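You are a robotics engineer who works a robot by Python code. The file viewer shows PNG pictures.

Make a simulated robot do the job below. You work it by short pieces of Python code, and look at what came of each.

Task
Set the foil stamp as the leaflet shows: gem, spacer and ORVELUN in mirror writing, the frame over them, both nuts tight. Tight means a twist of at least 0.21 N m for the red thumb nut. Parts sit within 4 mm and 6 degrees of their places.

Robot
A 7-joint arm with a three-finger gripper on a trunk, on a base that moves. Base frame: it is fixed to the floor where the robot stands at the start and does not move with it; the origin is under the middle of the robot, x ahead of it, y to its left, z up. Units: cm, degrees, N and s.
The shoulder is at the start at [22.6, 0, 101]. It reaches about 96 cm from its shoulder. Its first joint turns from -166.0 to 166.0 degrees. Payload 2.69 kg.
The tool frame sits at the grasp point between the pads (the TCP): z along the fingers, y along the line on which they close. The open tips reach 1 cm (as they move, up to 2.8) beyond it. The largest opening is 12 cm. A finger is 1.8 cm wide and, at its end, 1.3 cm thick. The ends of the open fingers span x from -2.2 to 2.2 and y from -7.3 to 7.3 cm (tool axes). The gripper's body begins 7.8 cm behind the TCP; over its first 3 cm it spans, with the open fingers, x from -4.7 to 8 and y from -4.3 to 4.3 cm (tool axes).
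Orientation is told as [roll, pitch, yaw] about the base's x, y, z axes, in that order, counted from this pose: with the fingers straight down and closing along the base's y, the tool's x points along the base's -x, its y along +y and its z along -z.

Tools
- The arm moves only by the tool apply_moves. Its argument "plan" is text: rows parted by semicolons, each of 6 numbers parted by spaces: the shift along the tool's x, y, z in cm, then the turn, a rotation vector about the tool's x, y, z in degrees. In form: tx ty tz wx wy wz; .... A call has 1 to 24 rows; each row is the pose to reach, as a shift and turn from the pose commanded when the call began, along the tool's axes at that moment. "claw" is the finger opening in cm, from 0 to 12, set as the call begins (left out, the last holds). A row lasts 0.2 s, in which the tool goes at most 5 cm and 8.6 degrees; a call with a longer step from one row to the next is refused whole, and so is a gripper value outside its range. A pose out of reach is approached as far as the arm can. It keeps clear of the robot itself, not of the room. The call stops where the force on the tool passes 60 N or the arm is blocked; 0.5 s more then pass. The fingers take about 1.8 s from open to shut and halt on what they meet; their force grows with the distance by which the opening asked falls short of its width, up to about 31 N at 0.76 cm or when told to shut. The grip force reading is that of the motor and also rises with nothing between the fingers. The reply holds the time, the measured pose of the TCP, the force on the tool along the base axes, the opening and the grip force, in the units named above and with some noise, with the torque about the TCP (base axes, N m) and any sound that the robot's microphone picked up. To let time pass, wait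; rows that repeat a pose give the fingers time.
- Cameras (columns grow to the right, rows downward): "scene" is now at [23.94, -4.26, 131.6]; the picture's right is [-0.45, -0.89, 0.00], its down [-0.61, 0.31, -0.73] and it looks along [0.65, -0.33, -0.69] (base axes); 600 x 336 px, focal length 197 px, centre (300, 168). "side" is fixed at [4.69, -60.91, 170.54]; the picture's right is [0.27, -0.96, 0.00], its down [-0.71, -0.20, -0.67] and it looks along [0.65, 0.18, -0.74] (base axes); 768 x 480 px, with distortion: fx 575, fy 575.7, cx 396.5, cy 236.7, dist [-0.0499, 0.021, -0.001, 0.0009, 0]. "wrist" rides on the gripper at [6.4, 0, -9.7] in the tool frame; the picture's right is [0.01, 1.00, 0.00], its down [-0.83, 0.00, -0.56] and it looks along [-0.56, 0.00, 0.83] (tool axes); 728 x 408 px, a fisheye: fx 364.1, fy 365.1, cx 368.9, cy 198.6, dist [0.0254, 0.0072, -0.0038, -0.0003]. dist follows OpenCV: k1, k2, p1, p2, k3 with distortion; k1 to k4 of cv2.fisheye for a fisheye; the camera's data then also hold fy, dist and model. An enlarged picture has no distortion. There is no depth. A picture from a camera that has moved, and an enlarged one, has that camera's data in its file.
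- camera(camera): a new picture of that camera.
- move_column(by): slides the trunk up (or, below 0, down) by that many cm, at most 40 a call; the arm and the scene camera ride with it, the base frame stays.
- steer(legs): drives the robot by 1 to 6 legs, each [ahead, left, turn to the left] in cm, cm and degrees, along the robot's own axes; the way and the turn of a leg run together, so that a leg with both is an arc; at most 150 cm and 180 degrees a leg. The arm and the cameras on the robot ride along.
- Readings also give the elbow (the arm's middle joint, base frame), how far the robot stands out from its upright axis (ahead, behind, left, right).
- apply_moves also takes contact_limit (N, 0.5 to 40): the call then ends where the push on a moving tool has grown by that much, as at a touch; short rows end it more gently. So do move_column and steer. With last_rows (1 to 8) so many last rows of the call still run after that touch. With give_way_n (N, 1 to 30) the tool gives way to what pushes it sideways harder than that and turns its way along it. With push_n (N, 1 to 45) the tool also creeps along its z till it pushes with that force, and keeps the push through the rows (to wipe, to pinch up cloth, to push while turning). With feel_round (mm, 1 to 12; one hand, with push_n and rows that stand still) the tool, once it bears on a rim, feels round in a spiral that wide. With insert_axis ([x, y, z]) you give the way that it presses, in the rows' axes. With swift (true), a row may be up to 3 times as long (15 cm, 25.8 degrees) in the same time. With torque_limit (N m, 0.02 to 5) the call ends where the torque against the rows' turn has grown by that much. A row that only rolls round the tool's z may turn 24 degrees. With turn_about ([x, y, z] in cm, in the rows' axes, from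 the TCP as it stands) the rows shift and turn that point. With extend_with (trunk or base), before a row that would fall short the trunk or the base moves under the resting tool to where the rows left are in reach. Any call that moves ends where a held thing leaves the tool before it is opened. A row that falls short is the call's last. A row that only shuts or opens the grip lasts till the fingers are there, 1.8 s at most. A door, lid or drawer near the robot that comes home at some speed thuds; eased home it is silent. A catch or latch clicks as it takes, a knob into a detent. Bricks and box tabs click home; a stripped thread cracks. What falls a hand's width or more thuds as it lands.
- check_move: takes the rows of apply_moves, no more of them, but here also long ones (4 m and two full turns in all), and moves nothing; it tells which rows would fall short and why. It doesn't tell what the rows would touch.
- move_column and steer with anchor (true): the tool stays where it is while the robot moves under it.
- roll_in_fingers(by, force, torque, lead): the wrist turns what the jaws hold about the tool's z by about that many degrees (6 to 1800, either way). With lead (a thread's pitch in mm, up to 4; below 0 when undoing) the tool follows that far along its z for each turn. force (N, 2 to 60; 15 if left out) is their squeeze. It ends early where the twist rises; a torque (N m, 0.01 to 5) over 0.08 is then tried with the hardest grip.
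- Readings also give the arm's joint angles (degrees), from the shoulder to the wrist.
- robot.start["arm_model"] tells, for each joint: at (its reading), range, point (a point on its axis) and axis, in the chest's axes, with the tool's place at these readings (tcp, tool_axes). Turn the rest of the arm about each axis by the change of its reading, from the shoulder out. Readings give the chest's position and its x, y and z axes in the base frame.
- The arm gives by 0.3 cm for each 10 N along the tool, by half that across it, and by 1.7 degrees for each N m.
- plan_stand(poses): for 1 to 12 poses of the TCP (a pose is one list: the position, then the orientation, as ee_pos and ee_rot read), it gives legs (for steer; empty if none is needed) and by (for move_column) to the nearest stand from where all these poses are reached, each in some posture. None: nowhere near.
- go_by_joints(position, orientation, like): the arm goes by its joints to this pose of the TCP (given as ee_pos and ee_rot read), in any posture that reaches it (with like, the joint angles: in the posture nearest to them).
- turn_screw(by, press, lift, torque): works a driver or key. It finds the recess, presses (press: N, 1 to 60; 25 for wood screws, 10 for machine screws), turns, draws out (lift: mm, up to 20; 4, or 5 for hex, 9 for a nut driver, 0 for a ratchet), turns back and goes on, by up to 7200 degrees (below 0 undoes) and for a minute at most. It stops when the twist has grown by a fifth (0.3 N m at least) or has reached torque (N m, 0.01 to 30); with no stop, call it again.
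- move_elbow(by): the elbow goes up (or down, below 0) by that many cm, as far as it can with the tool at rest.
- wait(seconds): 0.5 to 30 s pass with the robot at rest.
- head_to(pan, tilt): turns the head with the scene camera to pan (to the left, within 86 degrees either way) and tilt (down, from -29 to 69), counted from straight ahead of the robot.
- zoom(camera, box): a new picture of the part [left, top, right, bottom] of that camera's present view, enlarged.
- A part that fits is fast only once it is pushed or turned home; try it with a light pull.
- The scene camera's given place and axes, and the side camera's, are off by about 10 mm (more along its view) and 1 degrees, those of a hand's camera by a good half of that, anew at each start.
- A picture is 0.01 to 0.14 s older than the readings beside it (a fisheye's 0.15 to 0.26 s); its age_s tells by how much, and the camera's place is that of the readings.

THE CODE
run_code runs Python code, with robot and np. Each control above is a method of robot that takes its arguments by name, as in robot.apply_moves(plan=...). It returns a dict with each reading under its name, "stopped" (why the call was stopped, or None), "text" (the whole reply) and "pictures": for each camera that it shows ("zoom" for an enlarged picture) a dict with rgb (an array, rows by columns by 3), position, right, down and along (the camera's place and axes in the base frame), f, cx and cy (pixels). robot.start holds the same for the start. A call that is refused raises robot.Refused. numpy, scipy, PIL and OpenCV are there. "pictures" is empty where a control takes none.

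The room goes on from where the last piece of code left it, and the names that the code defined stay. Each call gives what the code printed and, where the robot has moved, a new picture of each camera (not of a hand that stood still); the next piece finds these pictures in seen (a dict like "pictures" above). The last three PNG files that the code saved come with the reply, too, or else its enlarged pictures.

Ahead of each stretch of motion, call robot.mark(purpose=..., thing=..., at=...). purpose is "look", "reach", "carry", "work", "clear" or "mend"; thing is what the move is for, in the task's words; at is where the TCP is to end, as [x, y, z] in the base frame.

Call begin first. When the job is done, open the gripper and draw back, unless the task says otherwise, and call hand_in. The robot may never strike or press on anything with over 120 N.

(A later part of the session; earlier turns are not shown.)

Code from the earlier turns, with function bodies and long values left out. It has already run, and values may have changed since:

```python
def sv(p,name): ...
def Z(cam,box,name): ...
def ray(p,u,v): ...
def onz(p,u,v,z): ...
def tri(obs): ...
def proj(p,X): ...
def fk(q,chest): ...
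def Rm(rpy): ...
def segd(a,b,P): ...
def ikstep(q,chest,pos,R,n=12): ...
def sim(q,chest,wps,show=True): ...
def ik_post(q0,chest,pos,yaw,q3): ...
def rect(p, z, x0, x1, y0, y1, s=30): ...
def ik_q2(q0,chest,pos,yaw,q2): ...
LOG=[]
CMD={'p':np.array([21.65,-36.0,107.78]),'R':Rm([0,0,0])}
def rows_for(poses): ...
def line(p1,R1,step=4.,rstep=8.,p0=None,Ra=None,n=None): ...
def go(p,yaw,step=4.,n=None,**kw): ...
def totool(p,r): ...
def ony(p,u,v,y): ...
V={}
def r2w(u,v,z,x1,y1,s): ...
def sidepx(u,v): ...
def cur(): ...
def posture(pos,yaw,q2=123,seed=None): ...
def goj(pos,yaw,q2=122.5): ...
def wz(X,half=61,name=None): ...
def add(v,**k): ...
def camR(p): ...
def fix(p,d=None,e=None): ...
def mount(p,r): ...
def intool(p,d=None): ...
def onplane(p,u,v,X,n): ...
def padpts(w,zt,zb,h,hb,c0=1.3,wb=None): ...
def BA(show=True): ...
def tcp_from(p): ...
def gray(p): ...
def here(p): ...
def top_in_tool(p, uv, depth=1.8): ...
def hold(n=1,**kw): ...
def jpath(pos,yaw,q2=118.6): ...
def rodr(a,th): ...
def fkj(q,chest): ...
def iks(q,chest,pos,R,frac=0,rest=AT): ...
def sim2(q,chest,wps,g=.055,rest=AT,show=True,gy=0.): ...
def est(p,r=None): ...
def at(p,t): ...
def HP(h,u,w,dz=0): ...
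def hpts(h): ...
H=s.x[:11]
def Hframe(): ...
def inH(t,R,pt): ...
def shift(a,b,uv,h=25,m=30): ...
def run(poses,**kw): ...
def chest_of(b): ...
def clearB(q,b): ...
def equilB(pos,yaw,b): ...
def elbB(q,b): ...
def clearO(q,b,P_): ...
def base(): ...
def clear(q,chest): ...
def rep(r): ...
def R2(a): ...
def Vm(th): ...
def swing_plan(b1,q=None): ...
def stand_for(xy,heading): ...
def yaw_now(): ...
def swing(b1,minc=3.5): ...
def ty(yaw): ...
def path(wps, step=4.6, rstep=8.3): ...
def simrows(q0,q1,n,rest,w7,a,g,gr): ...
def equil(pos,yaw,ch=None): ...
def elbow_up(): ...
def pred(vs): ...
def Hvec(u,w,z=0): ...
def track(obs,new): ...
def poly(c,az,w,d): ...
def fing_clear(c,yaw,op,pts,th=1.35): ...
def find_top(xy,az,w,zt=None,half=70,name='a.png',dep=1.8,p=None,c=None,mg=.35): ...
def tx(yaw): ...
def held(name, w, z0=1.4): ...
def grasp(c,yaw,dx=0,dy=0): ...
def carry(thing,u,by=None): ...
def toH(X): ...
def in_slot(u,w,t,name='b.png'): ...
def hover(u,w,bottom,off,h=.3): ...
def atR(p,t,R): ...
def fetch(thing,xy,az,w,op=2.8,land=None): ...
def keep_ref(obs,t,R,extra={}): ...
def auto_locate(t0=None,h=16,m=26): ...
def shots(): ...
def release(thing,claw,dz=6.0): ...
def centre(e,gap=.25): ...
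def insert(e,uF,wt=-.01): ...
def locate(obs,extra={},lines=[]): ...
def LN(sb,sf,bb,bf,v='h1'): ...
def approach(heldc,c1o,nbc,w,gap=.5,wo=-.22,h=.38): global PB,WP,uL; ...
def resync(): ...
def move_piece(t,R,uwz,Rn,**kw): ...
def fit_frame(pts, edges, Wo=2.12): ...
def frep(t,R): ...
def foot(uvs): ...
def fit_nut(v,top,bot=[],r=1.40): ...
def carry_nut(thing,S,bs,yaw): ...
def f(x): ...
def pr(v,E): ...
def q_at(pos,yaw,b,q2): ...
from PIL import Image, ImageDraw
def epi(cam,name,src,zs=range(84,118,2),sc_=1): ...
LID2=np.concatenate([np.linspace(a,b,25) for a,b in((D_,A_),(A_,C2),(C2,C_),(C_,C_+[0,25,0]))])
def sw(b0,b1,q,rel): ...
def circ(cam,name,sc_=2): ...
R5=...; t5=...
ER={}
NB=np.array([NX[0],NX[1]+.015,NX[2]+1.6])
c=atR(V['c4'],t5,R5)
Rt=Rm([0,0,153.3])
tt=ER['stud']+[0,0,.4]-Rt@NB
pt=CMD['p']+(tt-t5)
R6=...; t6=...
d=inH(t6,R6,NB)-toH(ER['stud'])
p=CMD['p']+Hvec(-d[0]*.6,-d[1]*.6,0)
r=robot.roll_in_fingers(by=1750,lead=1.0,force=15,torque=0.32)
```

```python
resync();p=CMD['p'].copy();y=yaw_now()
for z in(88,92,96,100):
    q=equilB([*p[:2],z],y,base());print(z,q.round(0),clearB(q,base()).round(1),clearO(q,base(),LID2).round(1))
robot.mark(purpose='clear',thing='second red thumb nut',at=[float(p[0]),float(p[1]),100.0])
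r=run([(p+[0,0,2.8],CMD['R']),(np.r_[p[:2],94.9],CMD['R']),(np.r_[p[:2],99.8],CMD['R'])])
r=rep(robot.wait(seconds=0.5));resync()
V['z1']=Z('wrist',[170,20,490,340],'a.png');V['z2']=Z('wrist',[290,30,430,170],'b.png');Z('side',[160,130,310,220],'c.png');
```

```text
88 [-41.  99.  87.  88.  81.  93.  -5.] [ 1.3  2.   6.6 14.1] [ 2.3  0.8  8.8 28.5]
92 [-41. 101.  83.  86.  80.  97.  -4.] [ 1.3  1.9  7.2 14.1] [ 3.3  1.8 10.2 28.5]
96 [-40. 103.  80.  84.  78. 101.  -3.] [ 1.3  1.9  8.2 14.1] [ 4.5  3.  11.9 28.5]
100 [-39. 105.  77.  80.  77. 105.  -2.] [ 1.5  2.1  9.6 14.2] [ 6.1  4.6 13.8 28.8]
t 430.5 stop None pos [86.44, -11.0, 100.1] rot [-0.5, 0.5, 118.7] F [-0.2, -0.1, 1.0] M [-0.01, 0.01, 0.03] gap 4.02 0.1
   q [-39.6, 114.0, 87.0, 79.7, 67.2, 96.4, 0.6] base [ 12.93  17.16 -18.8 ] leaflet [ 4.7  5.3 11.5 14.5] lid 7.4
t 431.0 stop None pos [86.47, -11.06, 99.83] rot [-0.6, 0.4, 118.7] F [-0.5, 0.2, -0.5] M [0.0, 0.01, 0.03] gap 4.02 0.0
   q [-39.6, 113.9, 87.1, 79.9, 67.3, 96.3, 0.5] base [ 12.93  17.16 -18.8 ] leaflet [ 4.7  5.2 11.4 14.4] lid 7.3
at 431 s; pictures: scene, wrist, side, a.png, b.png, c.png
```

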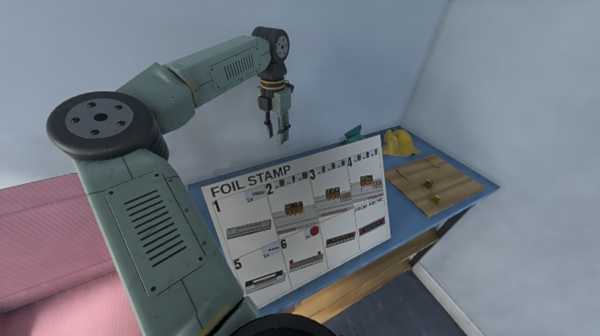

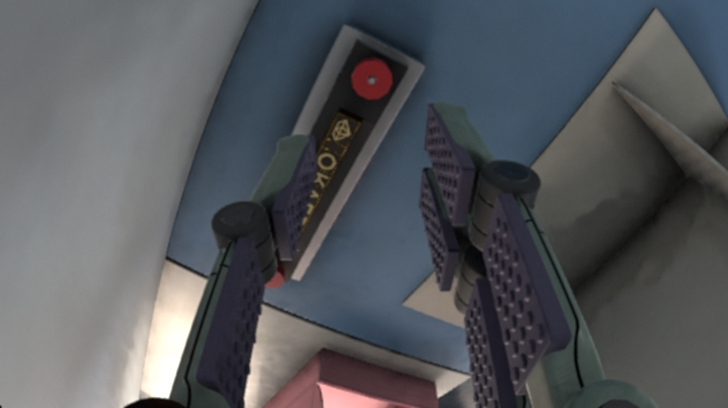

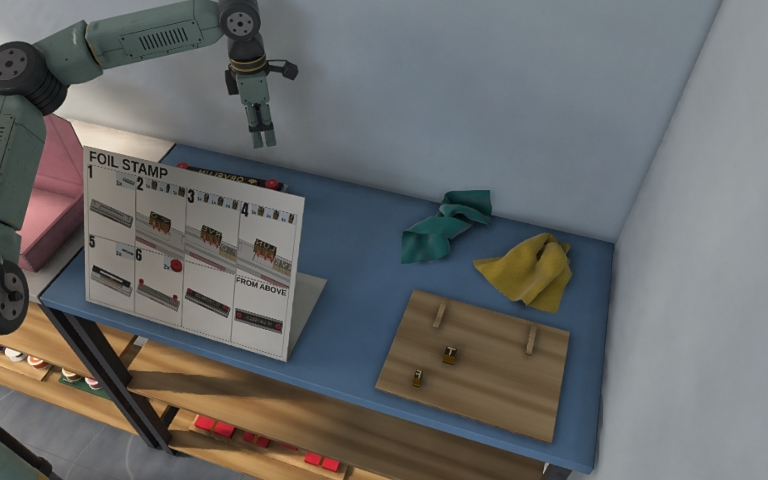

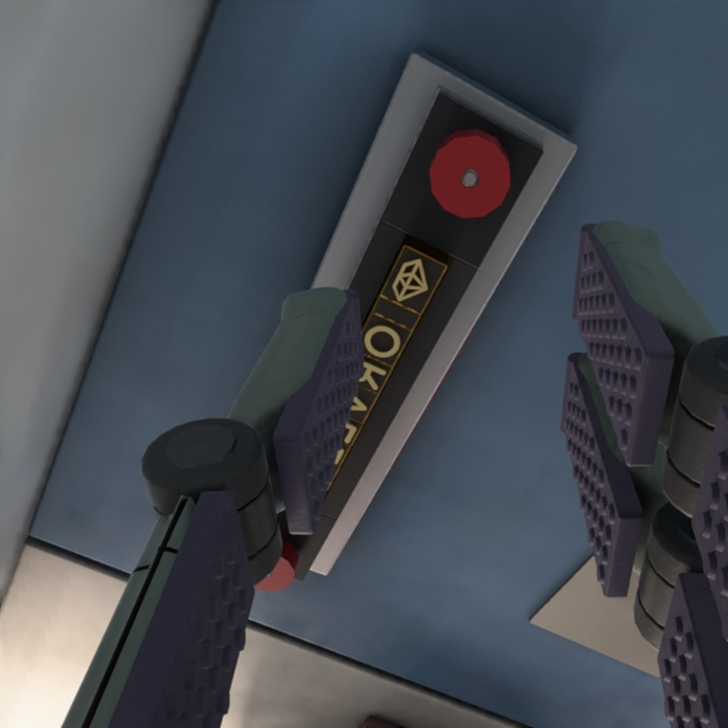

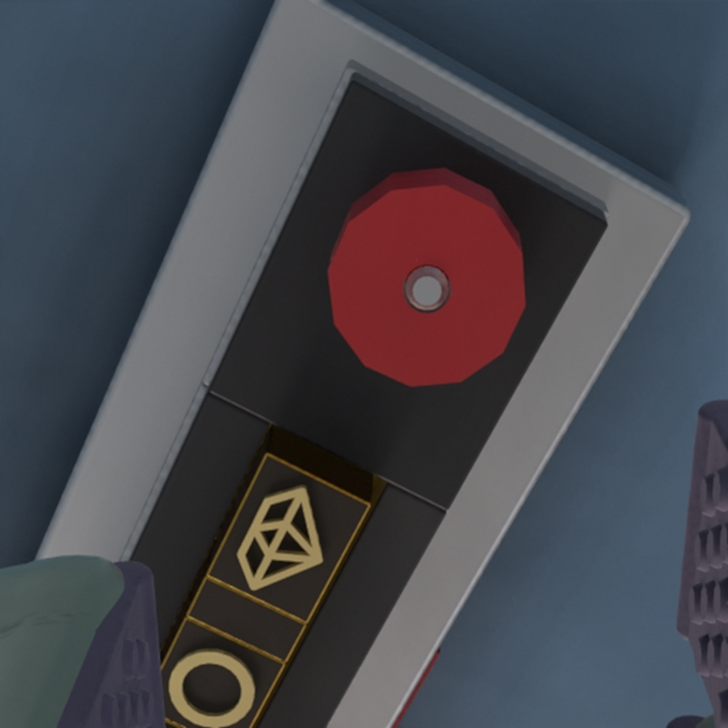

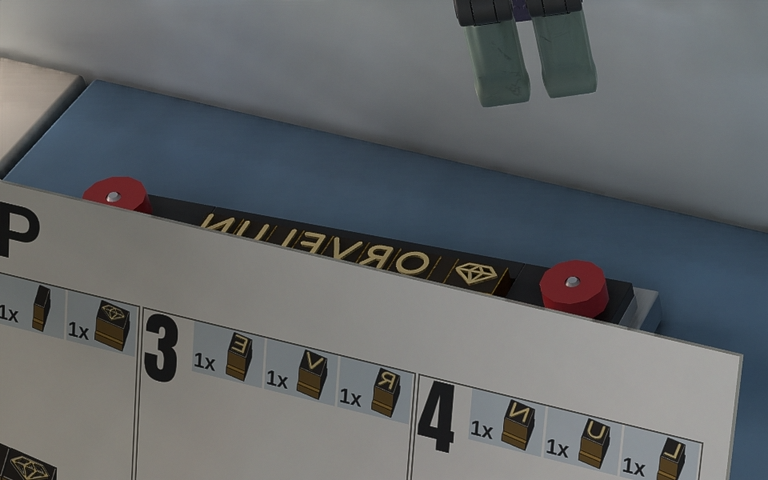

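```python
a=np.array(robot.start['pictures']['side']['rgb']).astype(float);b=np.array(robot.camera(camera='side')['pictures']['side']['rgb']).astype(float)
Image.fromarray(((a+b)/2).astype('uint8')).resize((1536,960)).save('a.png')
print([(l['t'],k,l[k]) for l in LOG for k in l if 'sound' in k.lower() or 'heard' in k.lower()])
print(max(np.linalg.norm(l['contact_force']) for l in LOG))
```

```text
[]
5.994163828258284
at 431 s; pictures: a.png
```

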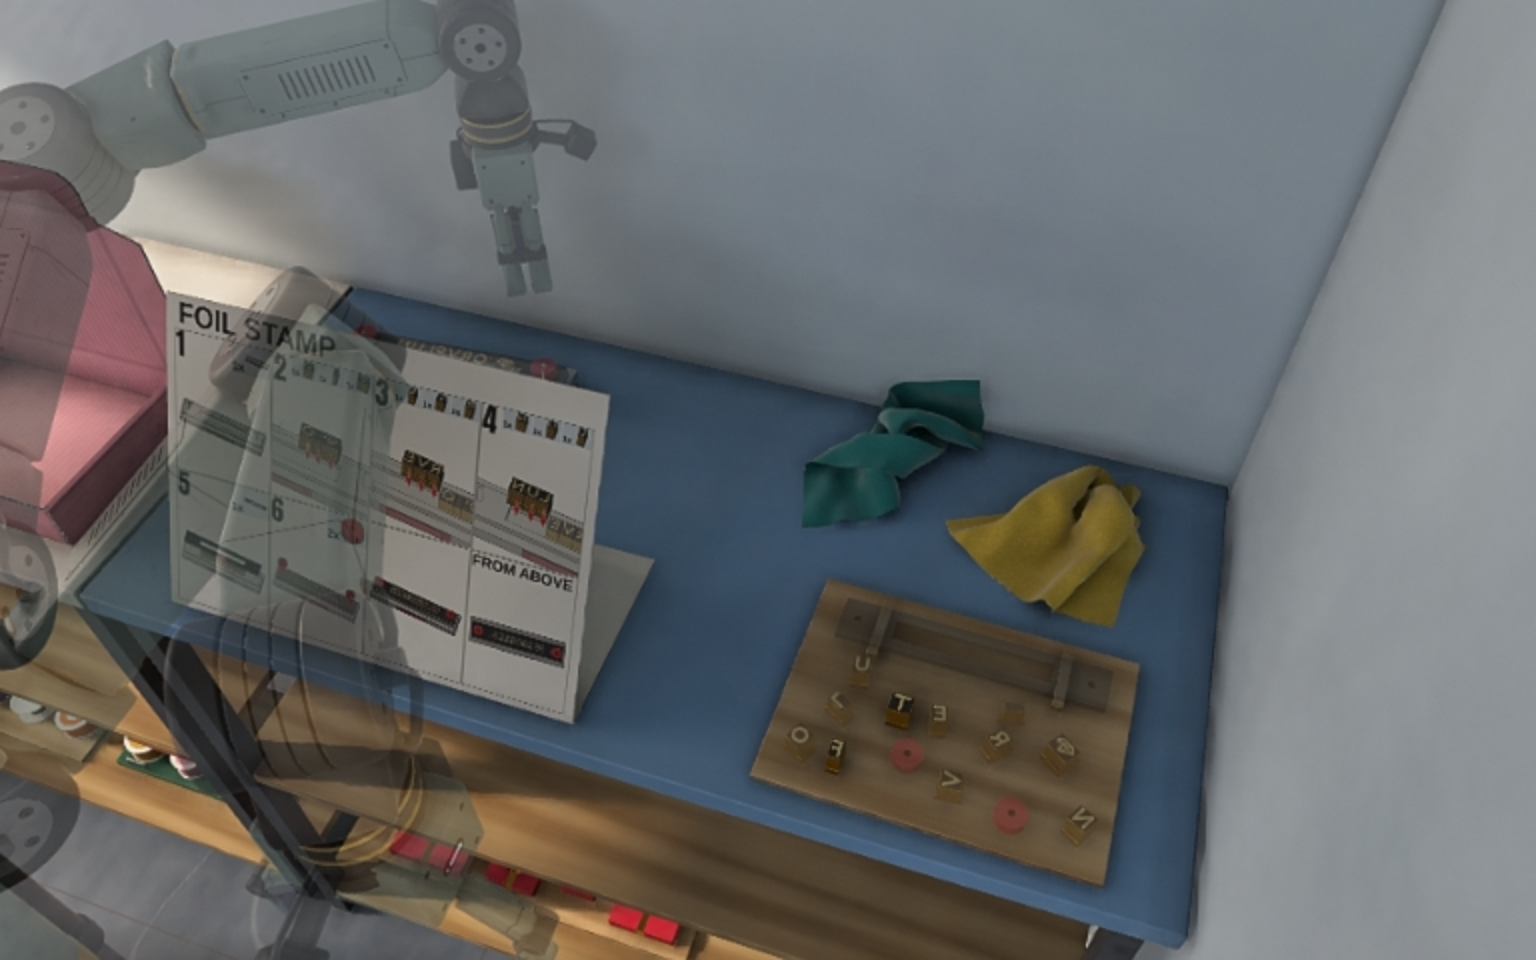

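Request:
hand_in()

```text
Handed in.
```

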